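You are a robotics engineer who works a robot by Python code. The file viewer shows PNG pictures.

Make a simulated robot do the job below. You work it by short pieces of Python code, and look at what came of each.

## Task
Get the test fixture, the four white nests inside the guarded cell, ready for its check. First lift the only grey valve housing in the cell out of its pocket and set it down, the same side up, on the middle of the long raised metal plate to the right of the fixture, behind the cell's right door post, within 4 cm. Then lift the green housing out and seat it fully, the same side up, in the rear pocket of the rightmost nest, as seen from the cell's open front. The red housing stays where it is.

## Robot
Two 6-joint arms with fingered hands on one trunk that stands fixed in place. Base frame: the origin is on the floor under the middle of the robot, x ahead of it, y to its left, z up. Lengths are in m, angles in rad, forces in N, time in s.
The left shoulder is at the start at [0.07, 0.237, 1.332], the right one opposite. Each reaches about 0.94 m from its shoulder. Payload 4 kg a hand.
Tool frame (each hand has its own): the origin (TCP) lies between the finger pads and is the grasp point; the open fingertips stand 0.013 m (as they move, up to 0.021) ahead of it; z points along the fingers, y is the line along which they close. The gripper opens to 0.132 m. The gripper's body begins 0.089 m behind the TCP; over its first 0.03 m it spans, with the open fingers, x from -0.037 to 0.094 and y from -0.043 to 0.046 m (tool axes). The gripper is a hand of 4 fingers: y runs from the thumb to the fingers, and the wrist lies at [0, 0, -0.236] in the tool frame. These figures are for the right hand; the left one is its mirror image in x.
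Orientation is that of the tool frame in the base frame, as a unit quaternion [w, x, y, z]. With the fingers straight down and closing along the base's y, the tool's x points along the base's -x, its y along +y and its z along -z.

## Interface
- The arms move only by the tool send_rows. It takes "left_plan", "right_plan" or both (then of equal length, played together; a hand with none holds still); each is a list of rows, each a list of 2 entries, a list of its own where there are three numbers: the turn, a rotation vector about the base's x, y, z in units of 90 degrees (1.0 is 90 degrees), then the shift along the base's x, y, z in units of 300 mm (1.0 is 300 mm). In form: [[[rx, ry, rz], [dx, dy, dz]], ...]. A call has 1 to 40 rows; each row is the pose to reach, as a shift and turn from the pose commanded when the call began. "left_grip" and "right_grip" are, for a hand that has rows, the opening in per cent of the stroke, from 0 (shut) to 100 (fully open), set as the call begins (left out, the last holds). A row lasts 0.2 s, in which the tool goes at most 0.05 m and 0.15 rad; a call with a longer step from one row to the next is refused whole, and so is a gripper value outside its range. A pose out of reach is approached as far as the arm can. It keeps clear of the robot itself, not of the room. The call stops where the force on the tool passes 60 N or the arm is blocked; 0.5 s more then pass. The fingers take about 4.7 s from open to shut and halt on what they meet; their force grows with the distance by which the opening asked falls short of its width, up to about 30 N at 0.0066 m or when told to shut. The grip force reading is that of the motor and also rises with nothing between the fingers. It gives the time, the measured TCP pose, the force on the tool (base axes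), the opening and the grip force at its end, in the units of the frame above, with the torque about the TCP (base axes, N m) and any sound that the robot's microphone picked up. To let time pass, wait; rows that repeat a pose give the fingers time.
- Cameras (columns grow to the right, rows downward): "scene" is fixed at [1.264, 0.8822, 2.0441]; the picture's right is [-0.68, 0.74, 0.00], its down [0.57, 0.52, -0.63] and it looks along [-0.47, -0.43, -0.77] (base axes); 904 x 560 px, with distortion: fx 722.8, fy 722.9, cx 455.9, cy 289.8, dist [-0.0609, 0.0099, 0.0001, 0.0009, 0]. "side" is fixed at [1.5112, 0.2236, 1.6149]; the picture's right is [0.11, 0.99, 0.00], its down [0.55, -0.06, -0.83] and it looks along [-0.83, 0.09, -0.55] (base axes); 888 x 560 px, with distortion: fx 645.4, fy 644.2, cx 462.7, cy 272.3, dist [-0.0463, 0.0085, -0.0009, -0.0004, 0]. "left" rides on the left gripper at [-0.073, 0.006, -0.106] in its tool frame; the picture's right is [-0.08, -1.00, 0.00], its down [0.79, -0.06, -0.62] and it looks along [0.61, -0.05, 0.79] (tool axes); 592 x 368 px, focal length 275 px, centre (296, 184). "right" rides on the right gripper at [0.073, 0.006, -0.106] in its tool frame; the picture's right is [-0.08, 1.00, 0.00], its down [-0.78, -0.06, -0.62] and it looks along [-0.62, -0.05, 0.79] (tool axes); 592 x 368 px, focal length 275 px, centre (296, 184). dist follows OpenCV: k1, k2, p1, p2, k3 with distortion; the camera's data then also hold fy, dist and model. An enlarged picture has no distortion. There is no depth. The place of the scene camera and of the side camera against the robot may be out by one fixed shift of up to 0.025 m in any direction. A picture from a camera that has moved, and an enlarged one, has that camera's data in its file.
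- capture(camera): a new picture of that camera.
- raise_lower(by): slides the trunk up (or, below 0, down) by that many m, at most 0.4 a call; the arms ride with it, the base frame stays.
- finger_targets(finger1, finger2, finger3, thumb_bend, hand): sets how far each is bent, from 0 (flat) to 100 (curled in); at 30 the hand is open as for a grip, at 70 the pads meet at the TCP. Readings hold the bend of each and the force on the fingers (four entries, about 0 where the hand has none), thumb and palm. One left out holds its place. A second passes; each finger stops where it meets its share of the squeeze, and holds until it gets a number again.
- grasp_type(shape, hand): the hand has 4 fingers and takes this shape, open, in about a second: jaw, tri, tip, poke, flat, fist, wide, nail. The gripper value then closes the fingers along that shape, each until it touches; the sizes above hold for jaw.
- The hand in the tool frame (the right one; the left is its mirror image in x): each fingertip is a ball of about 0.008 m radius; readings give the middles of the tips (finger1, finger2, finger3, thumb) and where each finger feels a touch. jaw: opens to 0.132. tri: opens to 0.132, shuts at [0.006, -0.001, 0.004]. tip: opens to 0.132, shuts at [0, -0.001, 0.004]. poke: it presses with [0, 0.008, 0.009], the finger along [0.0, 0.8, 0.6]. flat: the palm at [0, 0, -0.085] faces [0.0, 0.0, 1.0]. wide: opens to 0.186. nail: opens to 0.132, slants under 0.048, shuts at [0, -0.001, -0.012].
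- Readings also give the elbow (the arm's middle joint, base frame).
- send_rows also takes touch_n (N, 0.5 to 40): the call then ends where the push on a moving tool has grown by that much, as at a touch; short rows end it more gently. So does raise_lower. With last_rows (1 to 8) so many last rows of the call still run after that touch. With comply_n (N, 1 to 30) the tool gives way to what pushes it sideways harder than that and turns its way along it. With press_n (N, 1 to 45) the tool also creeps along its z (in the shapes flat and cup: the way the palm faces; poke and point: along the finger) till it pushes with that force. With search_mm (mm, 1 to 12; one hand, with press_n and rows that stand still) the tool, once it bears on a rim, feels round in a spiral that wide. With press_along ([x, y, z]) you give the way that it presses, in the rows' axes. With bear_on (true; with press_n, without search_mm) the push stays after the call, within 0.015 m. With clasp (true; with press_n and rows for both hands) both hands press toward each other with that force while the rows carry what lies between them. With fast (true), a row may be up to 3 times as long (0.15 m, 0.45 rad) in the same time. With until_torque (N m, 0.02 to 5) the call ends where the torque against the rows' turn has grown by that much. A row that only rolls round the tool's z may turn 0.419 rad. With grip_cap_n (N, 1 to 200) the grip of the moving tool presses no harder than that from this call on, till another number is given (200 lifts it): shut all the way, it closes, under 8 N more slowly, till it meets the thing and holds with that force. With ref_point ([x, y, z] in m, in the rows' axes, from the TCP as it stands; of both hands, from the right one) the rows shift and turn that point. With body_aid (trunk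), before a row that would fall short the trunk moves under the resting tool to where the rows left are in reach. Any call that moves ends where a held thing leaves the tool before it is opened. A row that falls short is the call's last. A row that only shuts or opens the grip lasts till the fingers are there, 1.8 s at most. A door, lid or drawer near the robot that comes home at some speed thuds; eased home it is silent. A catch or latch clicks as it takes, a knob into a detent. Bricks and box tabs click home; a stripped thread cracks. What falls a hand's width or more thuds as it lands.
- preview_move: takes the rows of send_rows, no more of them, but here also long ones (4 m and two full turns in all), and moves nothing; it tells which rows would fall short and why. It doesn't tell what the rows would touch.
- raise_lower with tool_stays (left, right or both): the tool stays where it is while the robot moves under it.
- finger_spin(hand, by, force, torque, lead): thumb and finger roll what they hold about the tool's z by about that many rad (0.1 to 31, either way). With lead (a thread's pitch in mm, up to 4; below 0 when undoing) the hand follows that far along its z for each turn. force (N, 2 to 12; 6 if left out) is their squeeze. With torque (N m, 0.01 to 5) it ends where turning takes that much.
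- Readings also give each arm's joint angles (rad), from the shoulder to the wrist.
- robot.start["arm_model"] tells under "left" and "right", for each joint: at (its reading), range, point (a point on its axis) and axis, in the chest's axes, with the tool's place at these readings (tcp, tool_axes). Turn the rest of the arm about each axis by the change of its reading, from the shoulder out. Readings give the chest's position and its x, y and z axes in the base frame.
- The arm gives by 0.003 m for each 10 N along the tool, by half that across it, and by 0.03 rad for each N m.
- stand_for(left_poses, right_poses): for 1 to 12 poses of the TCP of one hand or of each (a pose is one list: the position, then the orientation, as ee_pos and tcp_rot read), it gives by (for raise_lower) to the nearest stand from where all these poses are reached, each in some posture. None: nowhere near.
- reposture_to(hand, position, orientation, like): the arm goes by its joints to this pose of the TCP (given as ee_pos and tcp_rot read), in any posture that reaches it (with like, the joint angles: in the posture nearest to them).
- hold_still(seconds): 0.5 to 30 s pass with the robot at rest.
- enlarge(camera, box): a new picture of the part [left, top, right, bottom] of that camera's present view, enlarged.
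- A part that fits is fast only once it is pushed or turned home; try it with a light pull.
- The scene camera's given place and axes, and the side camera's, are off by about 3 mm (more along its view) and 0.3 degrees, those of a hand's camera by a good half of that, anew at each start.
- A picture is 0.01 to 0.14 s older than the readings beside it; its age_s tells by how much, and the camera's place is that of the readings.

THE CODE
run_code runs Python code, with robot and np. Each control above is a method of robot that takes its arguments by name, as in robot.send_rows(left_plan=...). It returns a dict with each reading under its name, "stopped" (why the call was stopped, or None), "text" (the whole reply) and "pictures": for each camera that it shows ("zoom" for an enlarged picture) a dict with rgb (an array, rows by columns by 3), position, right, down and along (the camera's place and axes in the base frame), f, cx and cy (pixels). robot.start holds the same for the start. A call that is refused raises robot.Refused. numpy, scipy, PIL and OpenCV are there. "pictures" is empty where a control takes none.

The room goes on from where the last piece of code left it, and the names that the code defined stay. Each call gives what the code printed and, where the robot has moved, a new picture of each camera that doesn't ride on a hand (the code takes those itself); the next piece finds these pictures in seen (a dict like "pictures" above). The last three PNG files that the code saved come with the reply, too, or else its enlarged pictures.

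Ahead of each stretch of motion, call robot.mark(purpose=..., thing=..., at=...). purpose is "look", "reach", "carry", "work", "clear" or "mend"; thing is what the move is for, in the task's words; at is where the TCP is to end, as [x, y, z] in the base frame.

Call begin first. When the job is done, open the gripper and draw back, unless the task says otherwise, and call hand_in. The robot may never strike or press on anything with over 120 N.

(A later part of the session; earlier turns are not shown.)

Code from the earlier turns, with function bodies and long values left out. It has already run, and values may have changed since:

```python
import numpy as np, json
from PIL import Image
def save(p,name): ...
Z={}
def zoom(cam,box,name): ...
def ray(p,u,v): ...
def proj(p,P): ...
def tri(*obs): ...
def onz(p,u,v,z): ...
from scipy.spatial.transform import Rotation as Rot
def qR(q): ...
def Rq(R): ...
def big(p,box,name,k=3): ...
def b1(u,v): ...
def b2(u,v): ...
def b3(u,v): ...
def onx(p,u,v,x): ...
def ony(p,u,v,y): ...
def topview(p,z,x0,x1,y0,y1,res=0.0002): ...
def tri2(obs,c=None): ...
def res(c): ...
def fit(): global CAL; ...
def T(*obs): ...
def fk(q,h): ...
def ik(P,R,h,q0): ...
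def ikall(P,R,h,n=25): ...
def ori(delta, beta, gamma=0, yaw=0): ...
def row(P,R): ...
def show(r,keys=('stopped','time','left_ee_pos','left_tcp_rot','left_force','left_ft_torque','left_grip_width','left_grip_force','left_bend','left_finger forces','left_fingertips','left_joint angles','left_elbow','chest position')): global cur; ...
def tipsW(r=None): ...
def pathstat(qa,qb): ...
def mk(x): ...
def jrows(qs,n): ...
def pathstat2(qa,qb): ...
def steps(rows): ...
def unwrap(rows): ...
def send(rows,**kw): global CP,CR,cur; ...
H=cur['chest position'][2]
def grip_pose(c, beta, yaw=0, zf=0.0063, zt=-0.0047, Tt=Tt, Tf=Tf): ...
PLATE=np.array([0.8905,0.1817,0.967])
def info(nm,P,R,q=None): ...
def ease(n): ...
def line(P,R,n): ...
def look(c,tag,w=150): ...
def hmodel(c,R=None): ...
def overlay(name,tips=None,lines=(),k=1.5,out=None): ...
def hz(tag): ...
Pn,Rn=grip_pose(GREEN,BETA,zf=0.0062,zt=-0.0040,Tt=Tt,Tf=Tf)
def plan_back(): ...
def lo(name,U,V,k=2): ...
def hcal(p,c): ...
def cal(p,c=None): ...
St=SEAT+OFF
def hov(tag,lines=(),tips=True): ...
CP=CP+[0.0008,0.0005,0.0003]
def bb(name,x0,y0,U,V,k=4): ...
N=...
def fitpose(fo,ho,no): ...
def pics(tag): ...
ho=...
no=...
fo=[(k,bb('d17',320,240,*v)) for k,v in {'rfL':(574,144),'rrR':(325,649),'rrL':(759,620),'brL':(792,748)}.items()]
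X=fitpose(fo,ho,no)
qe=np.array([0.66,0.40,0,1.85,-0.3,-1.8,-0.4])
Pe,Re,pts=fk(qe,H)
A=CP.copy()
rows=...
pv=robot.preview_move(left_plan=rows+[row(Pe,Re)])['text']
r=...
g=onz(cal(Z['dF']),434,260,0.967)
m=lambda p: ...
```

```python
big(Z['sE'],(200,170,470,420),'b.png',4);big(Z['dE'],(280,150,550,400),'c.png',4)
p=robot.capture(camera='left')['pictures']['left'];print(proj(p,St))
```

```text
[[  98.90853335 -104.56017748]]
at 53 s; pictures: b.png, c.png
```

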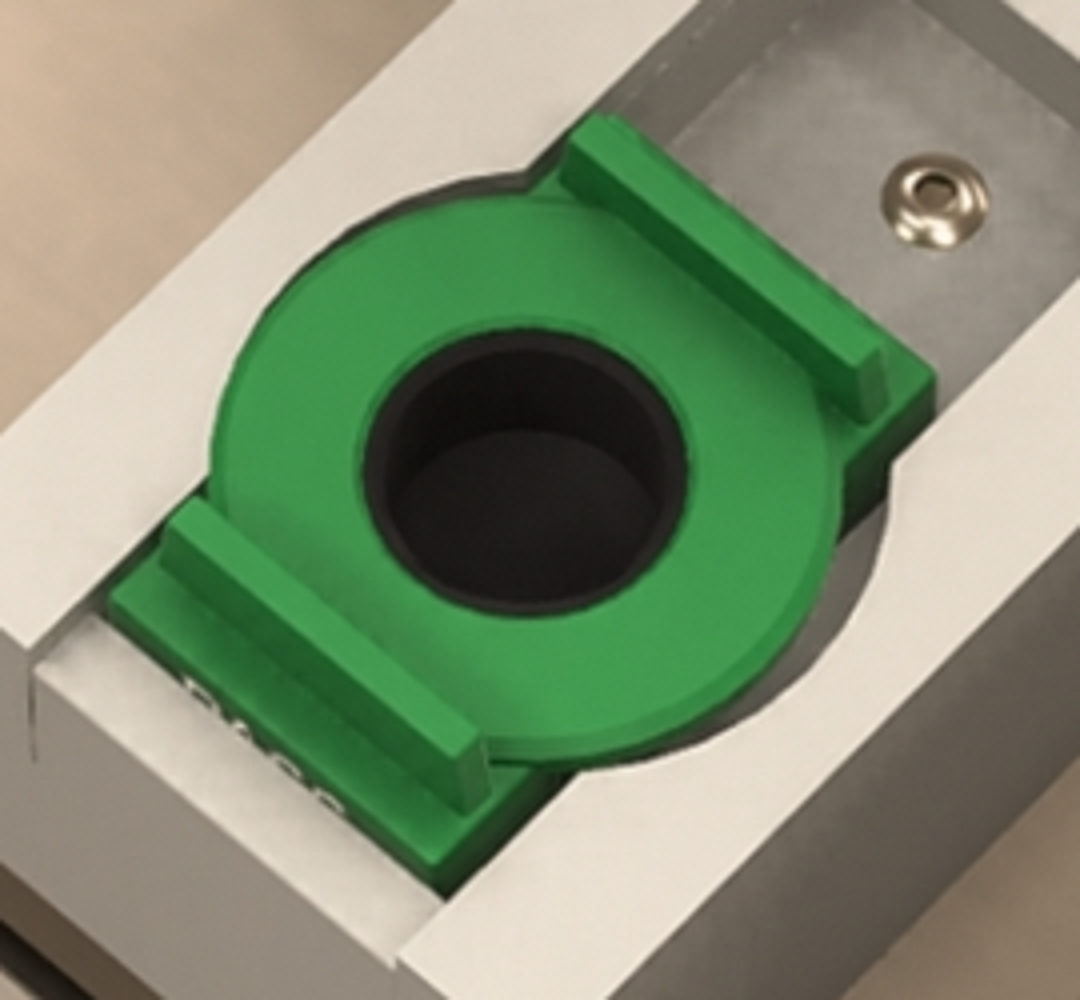

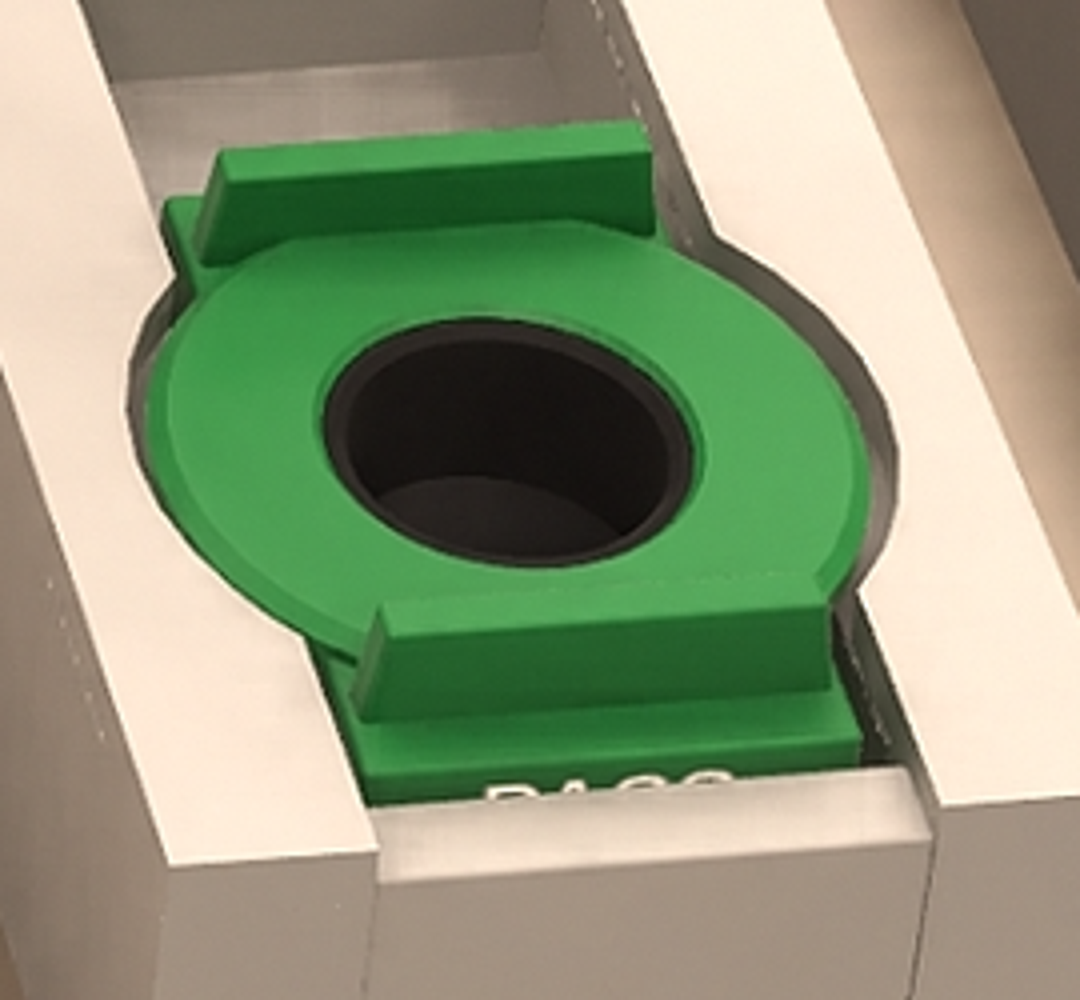

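```python
fo=[(k,bb('sE',200,170,*v)) for k,v in {'rfR':(594,112),'rfL':(884,341),'rrL':(458,761),'rrR':(167,520),'brL':(433,866),'brR':(111,599),'bfL':(935,378),'c':(525,472)}.items()]+[(k,bb('dE',280,150,*v)) for k,v in {'rfR':(221,148),'rfL':(639,121),'rrR':(388,637),'rrL':(828,604),'brL':(861,734),'brR':(368,769),'c':(508,442)}.items()]
X=fitpose(fo,[],[])
fo0=[(k,b1(*v)) for k,v in {'rfR':(597,62),'rfL':(897,282),'rrL':(510,697),'rrR':(208,463),'brL':(485,803),'brR':(140,543),'c':(547,417)}.items()]+[(k,b2(*v)) for k,v in {'rfR':(163,69),'rfL':(545,44),'rrR':(352,473),'rrL':(748,443),'brL':(777,567),'brR':(330,598),'c':(440,319)}.items()]
fitpose(fo0,[],[])
zoom('scene',[245,302,395,396],'sF')
```

```text
centre [0.8148 0.4704 0.9397] rel seat [ 0.0019 -0.001   0.0007] deg [-0.2 -0.4 -0.3] cam [0. 0. 0. 0. 0. 0.] rms 0.68
centre [0.7079 0.5585 0.942 ] rel seat [-0.105   0.0871  0.003 ] deg [ 0.2  0.  -0. ] cam [0. 0. 0. 0. 0. 0.] rms 0.38
sF 5.96 times; it has an f, cx and cy of its own (564, 904, 3)
at 53 s; pictures: sF.png
```

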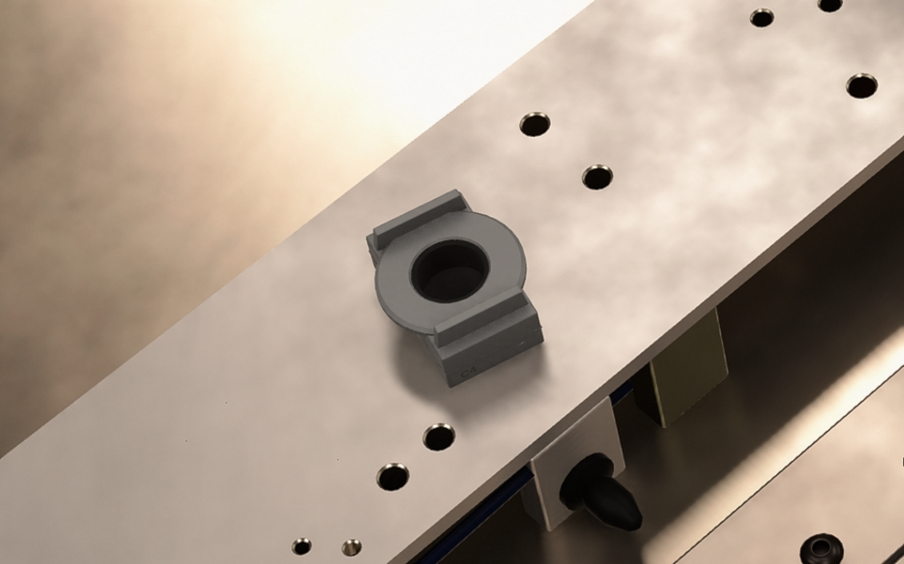

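```python
g=T((Z['sF'],450,271),(Z['dF'],434,260))[0]
hs=[T((Z['sF'],*a),(Z['dF'],*b))[0] for a,b in[((535,123.5),(292.5,137.5)),((597.5,176.5),(417.5,129.5)),((439,436.5),(587.5,420)),((393,476.5),(594,484))]]
print(g,hs,'grey height',g[2]-np.mean(hs,0)[2],'green height',X[2]-N['pad'][2],'grey off',np.linalg.norm((g-PLATE)[:2]))
```

```text
[0.8898 0.1837 0.9677] [array([0.8287, 0.1491, 0.9506]), array([0.8292, 0.1792, 0.9505]), array([0.9252, 0.2161, 0.9505]), array([0.9435, 0.2167, 0.9504])] grey height 0.017199999999999993 green height 0.017230857067372707 grey off 0.002118962010041685
at 53 s; pictures: none, as the robot has not moved
```

Request:
hand_in()

```text
Handed in.
```

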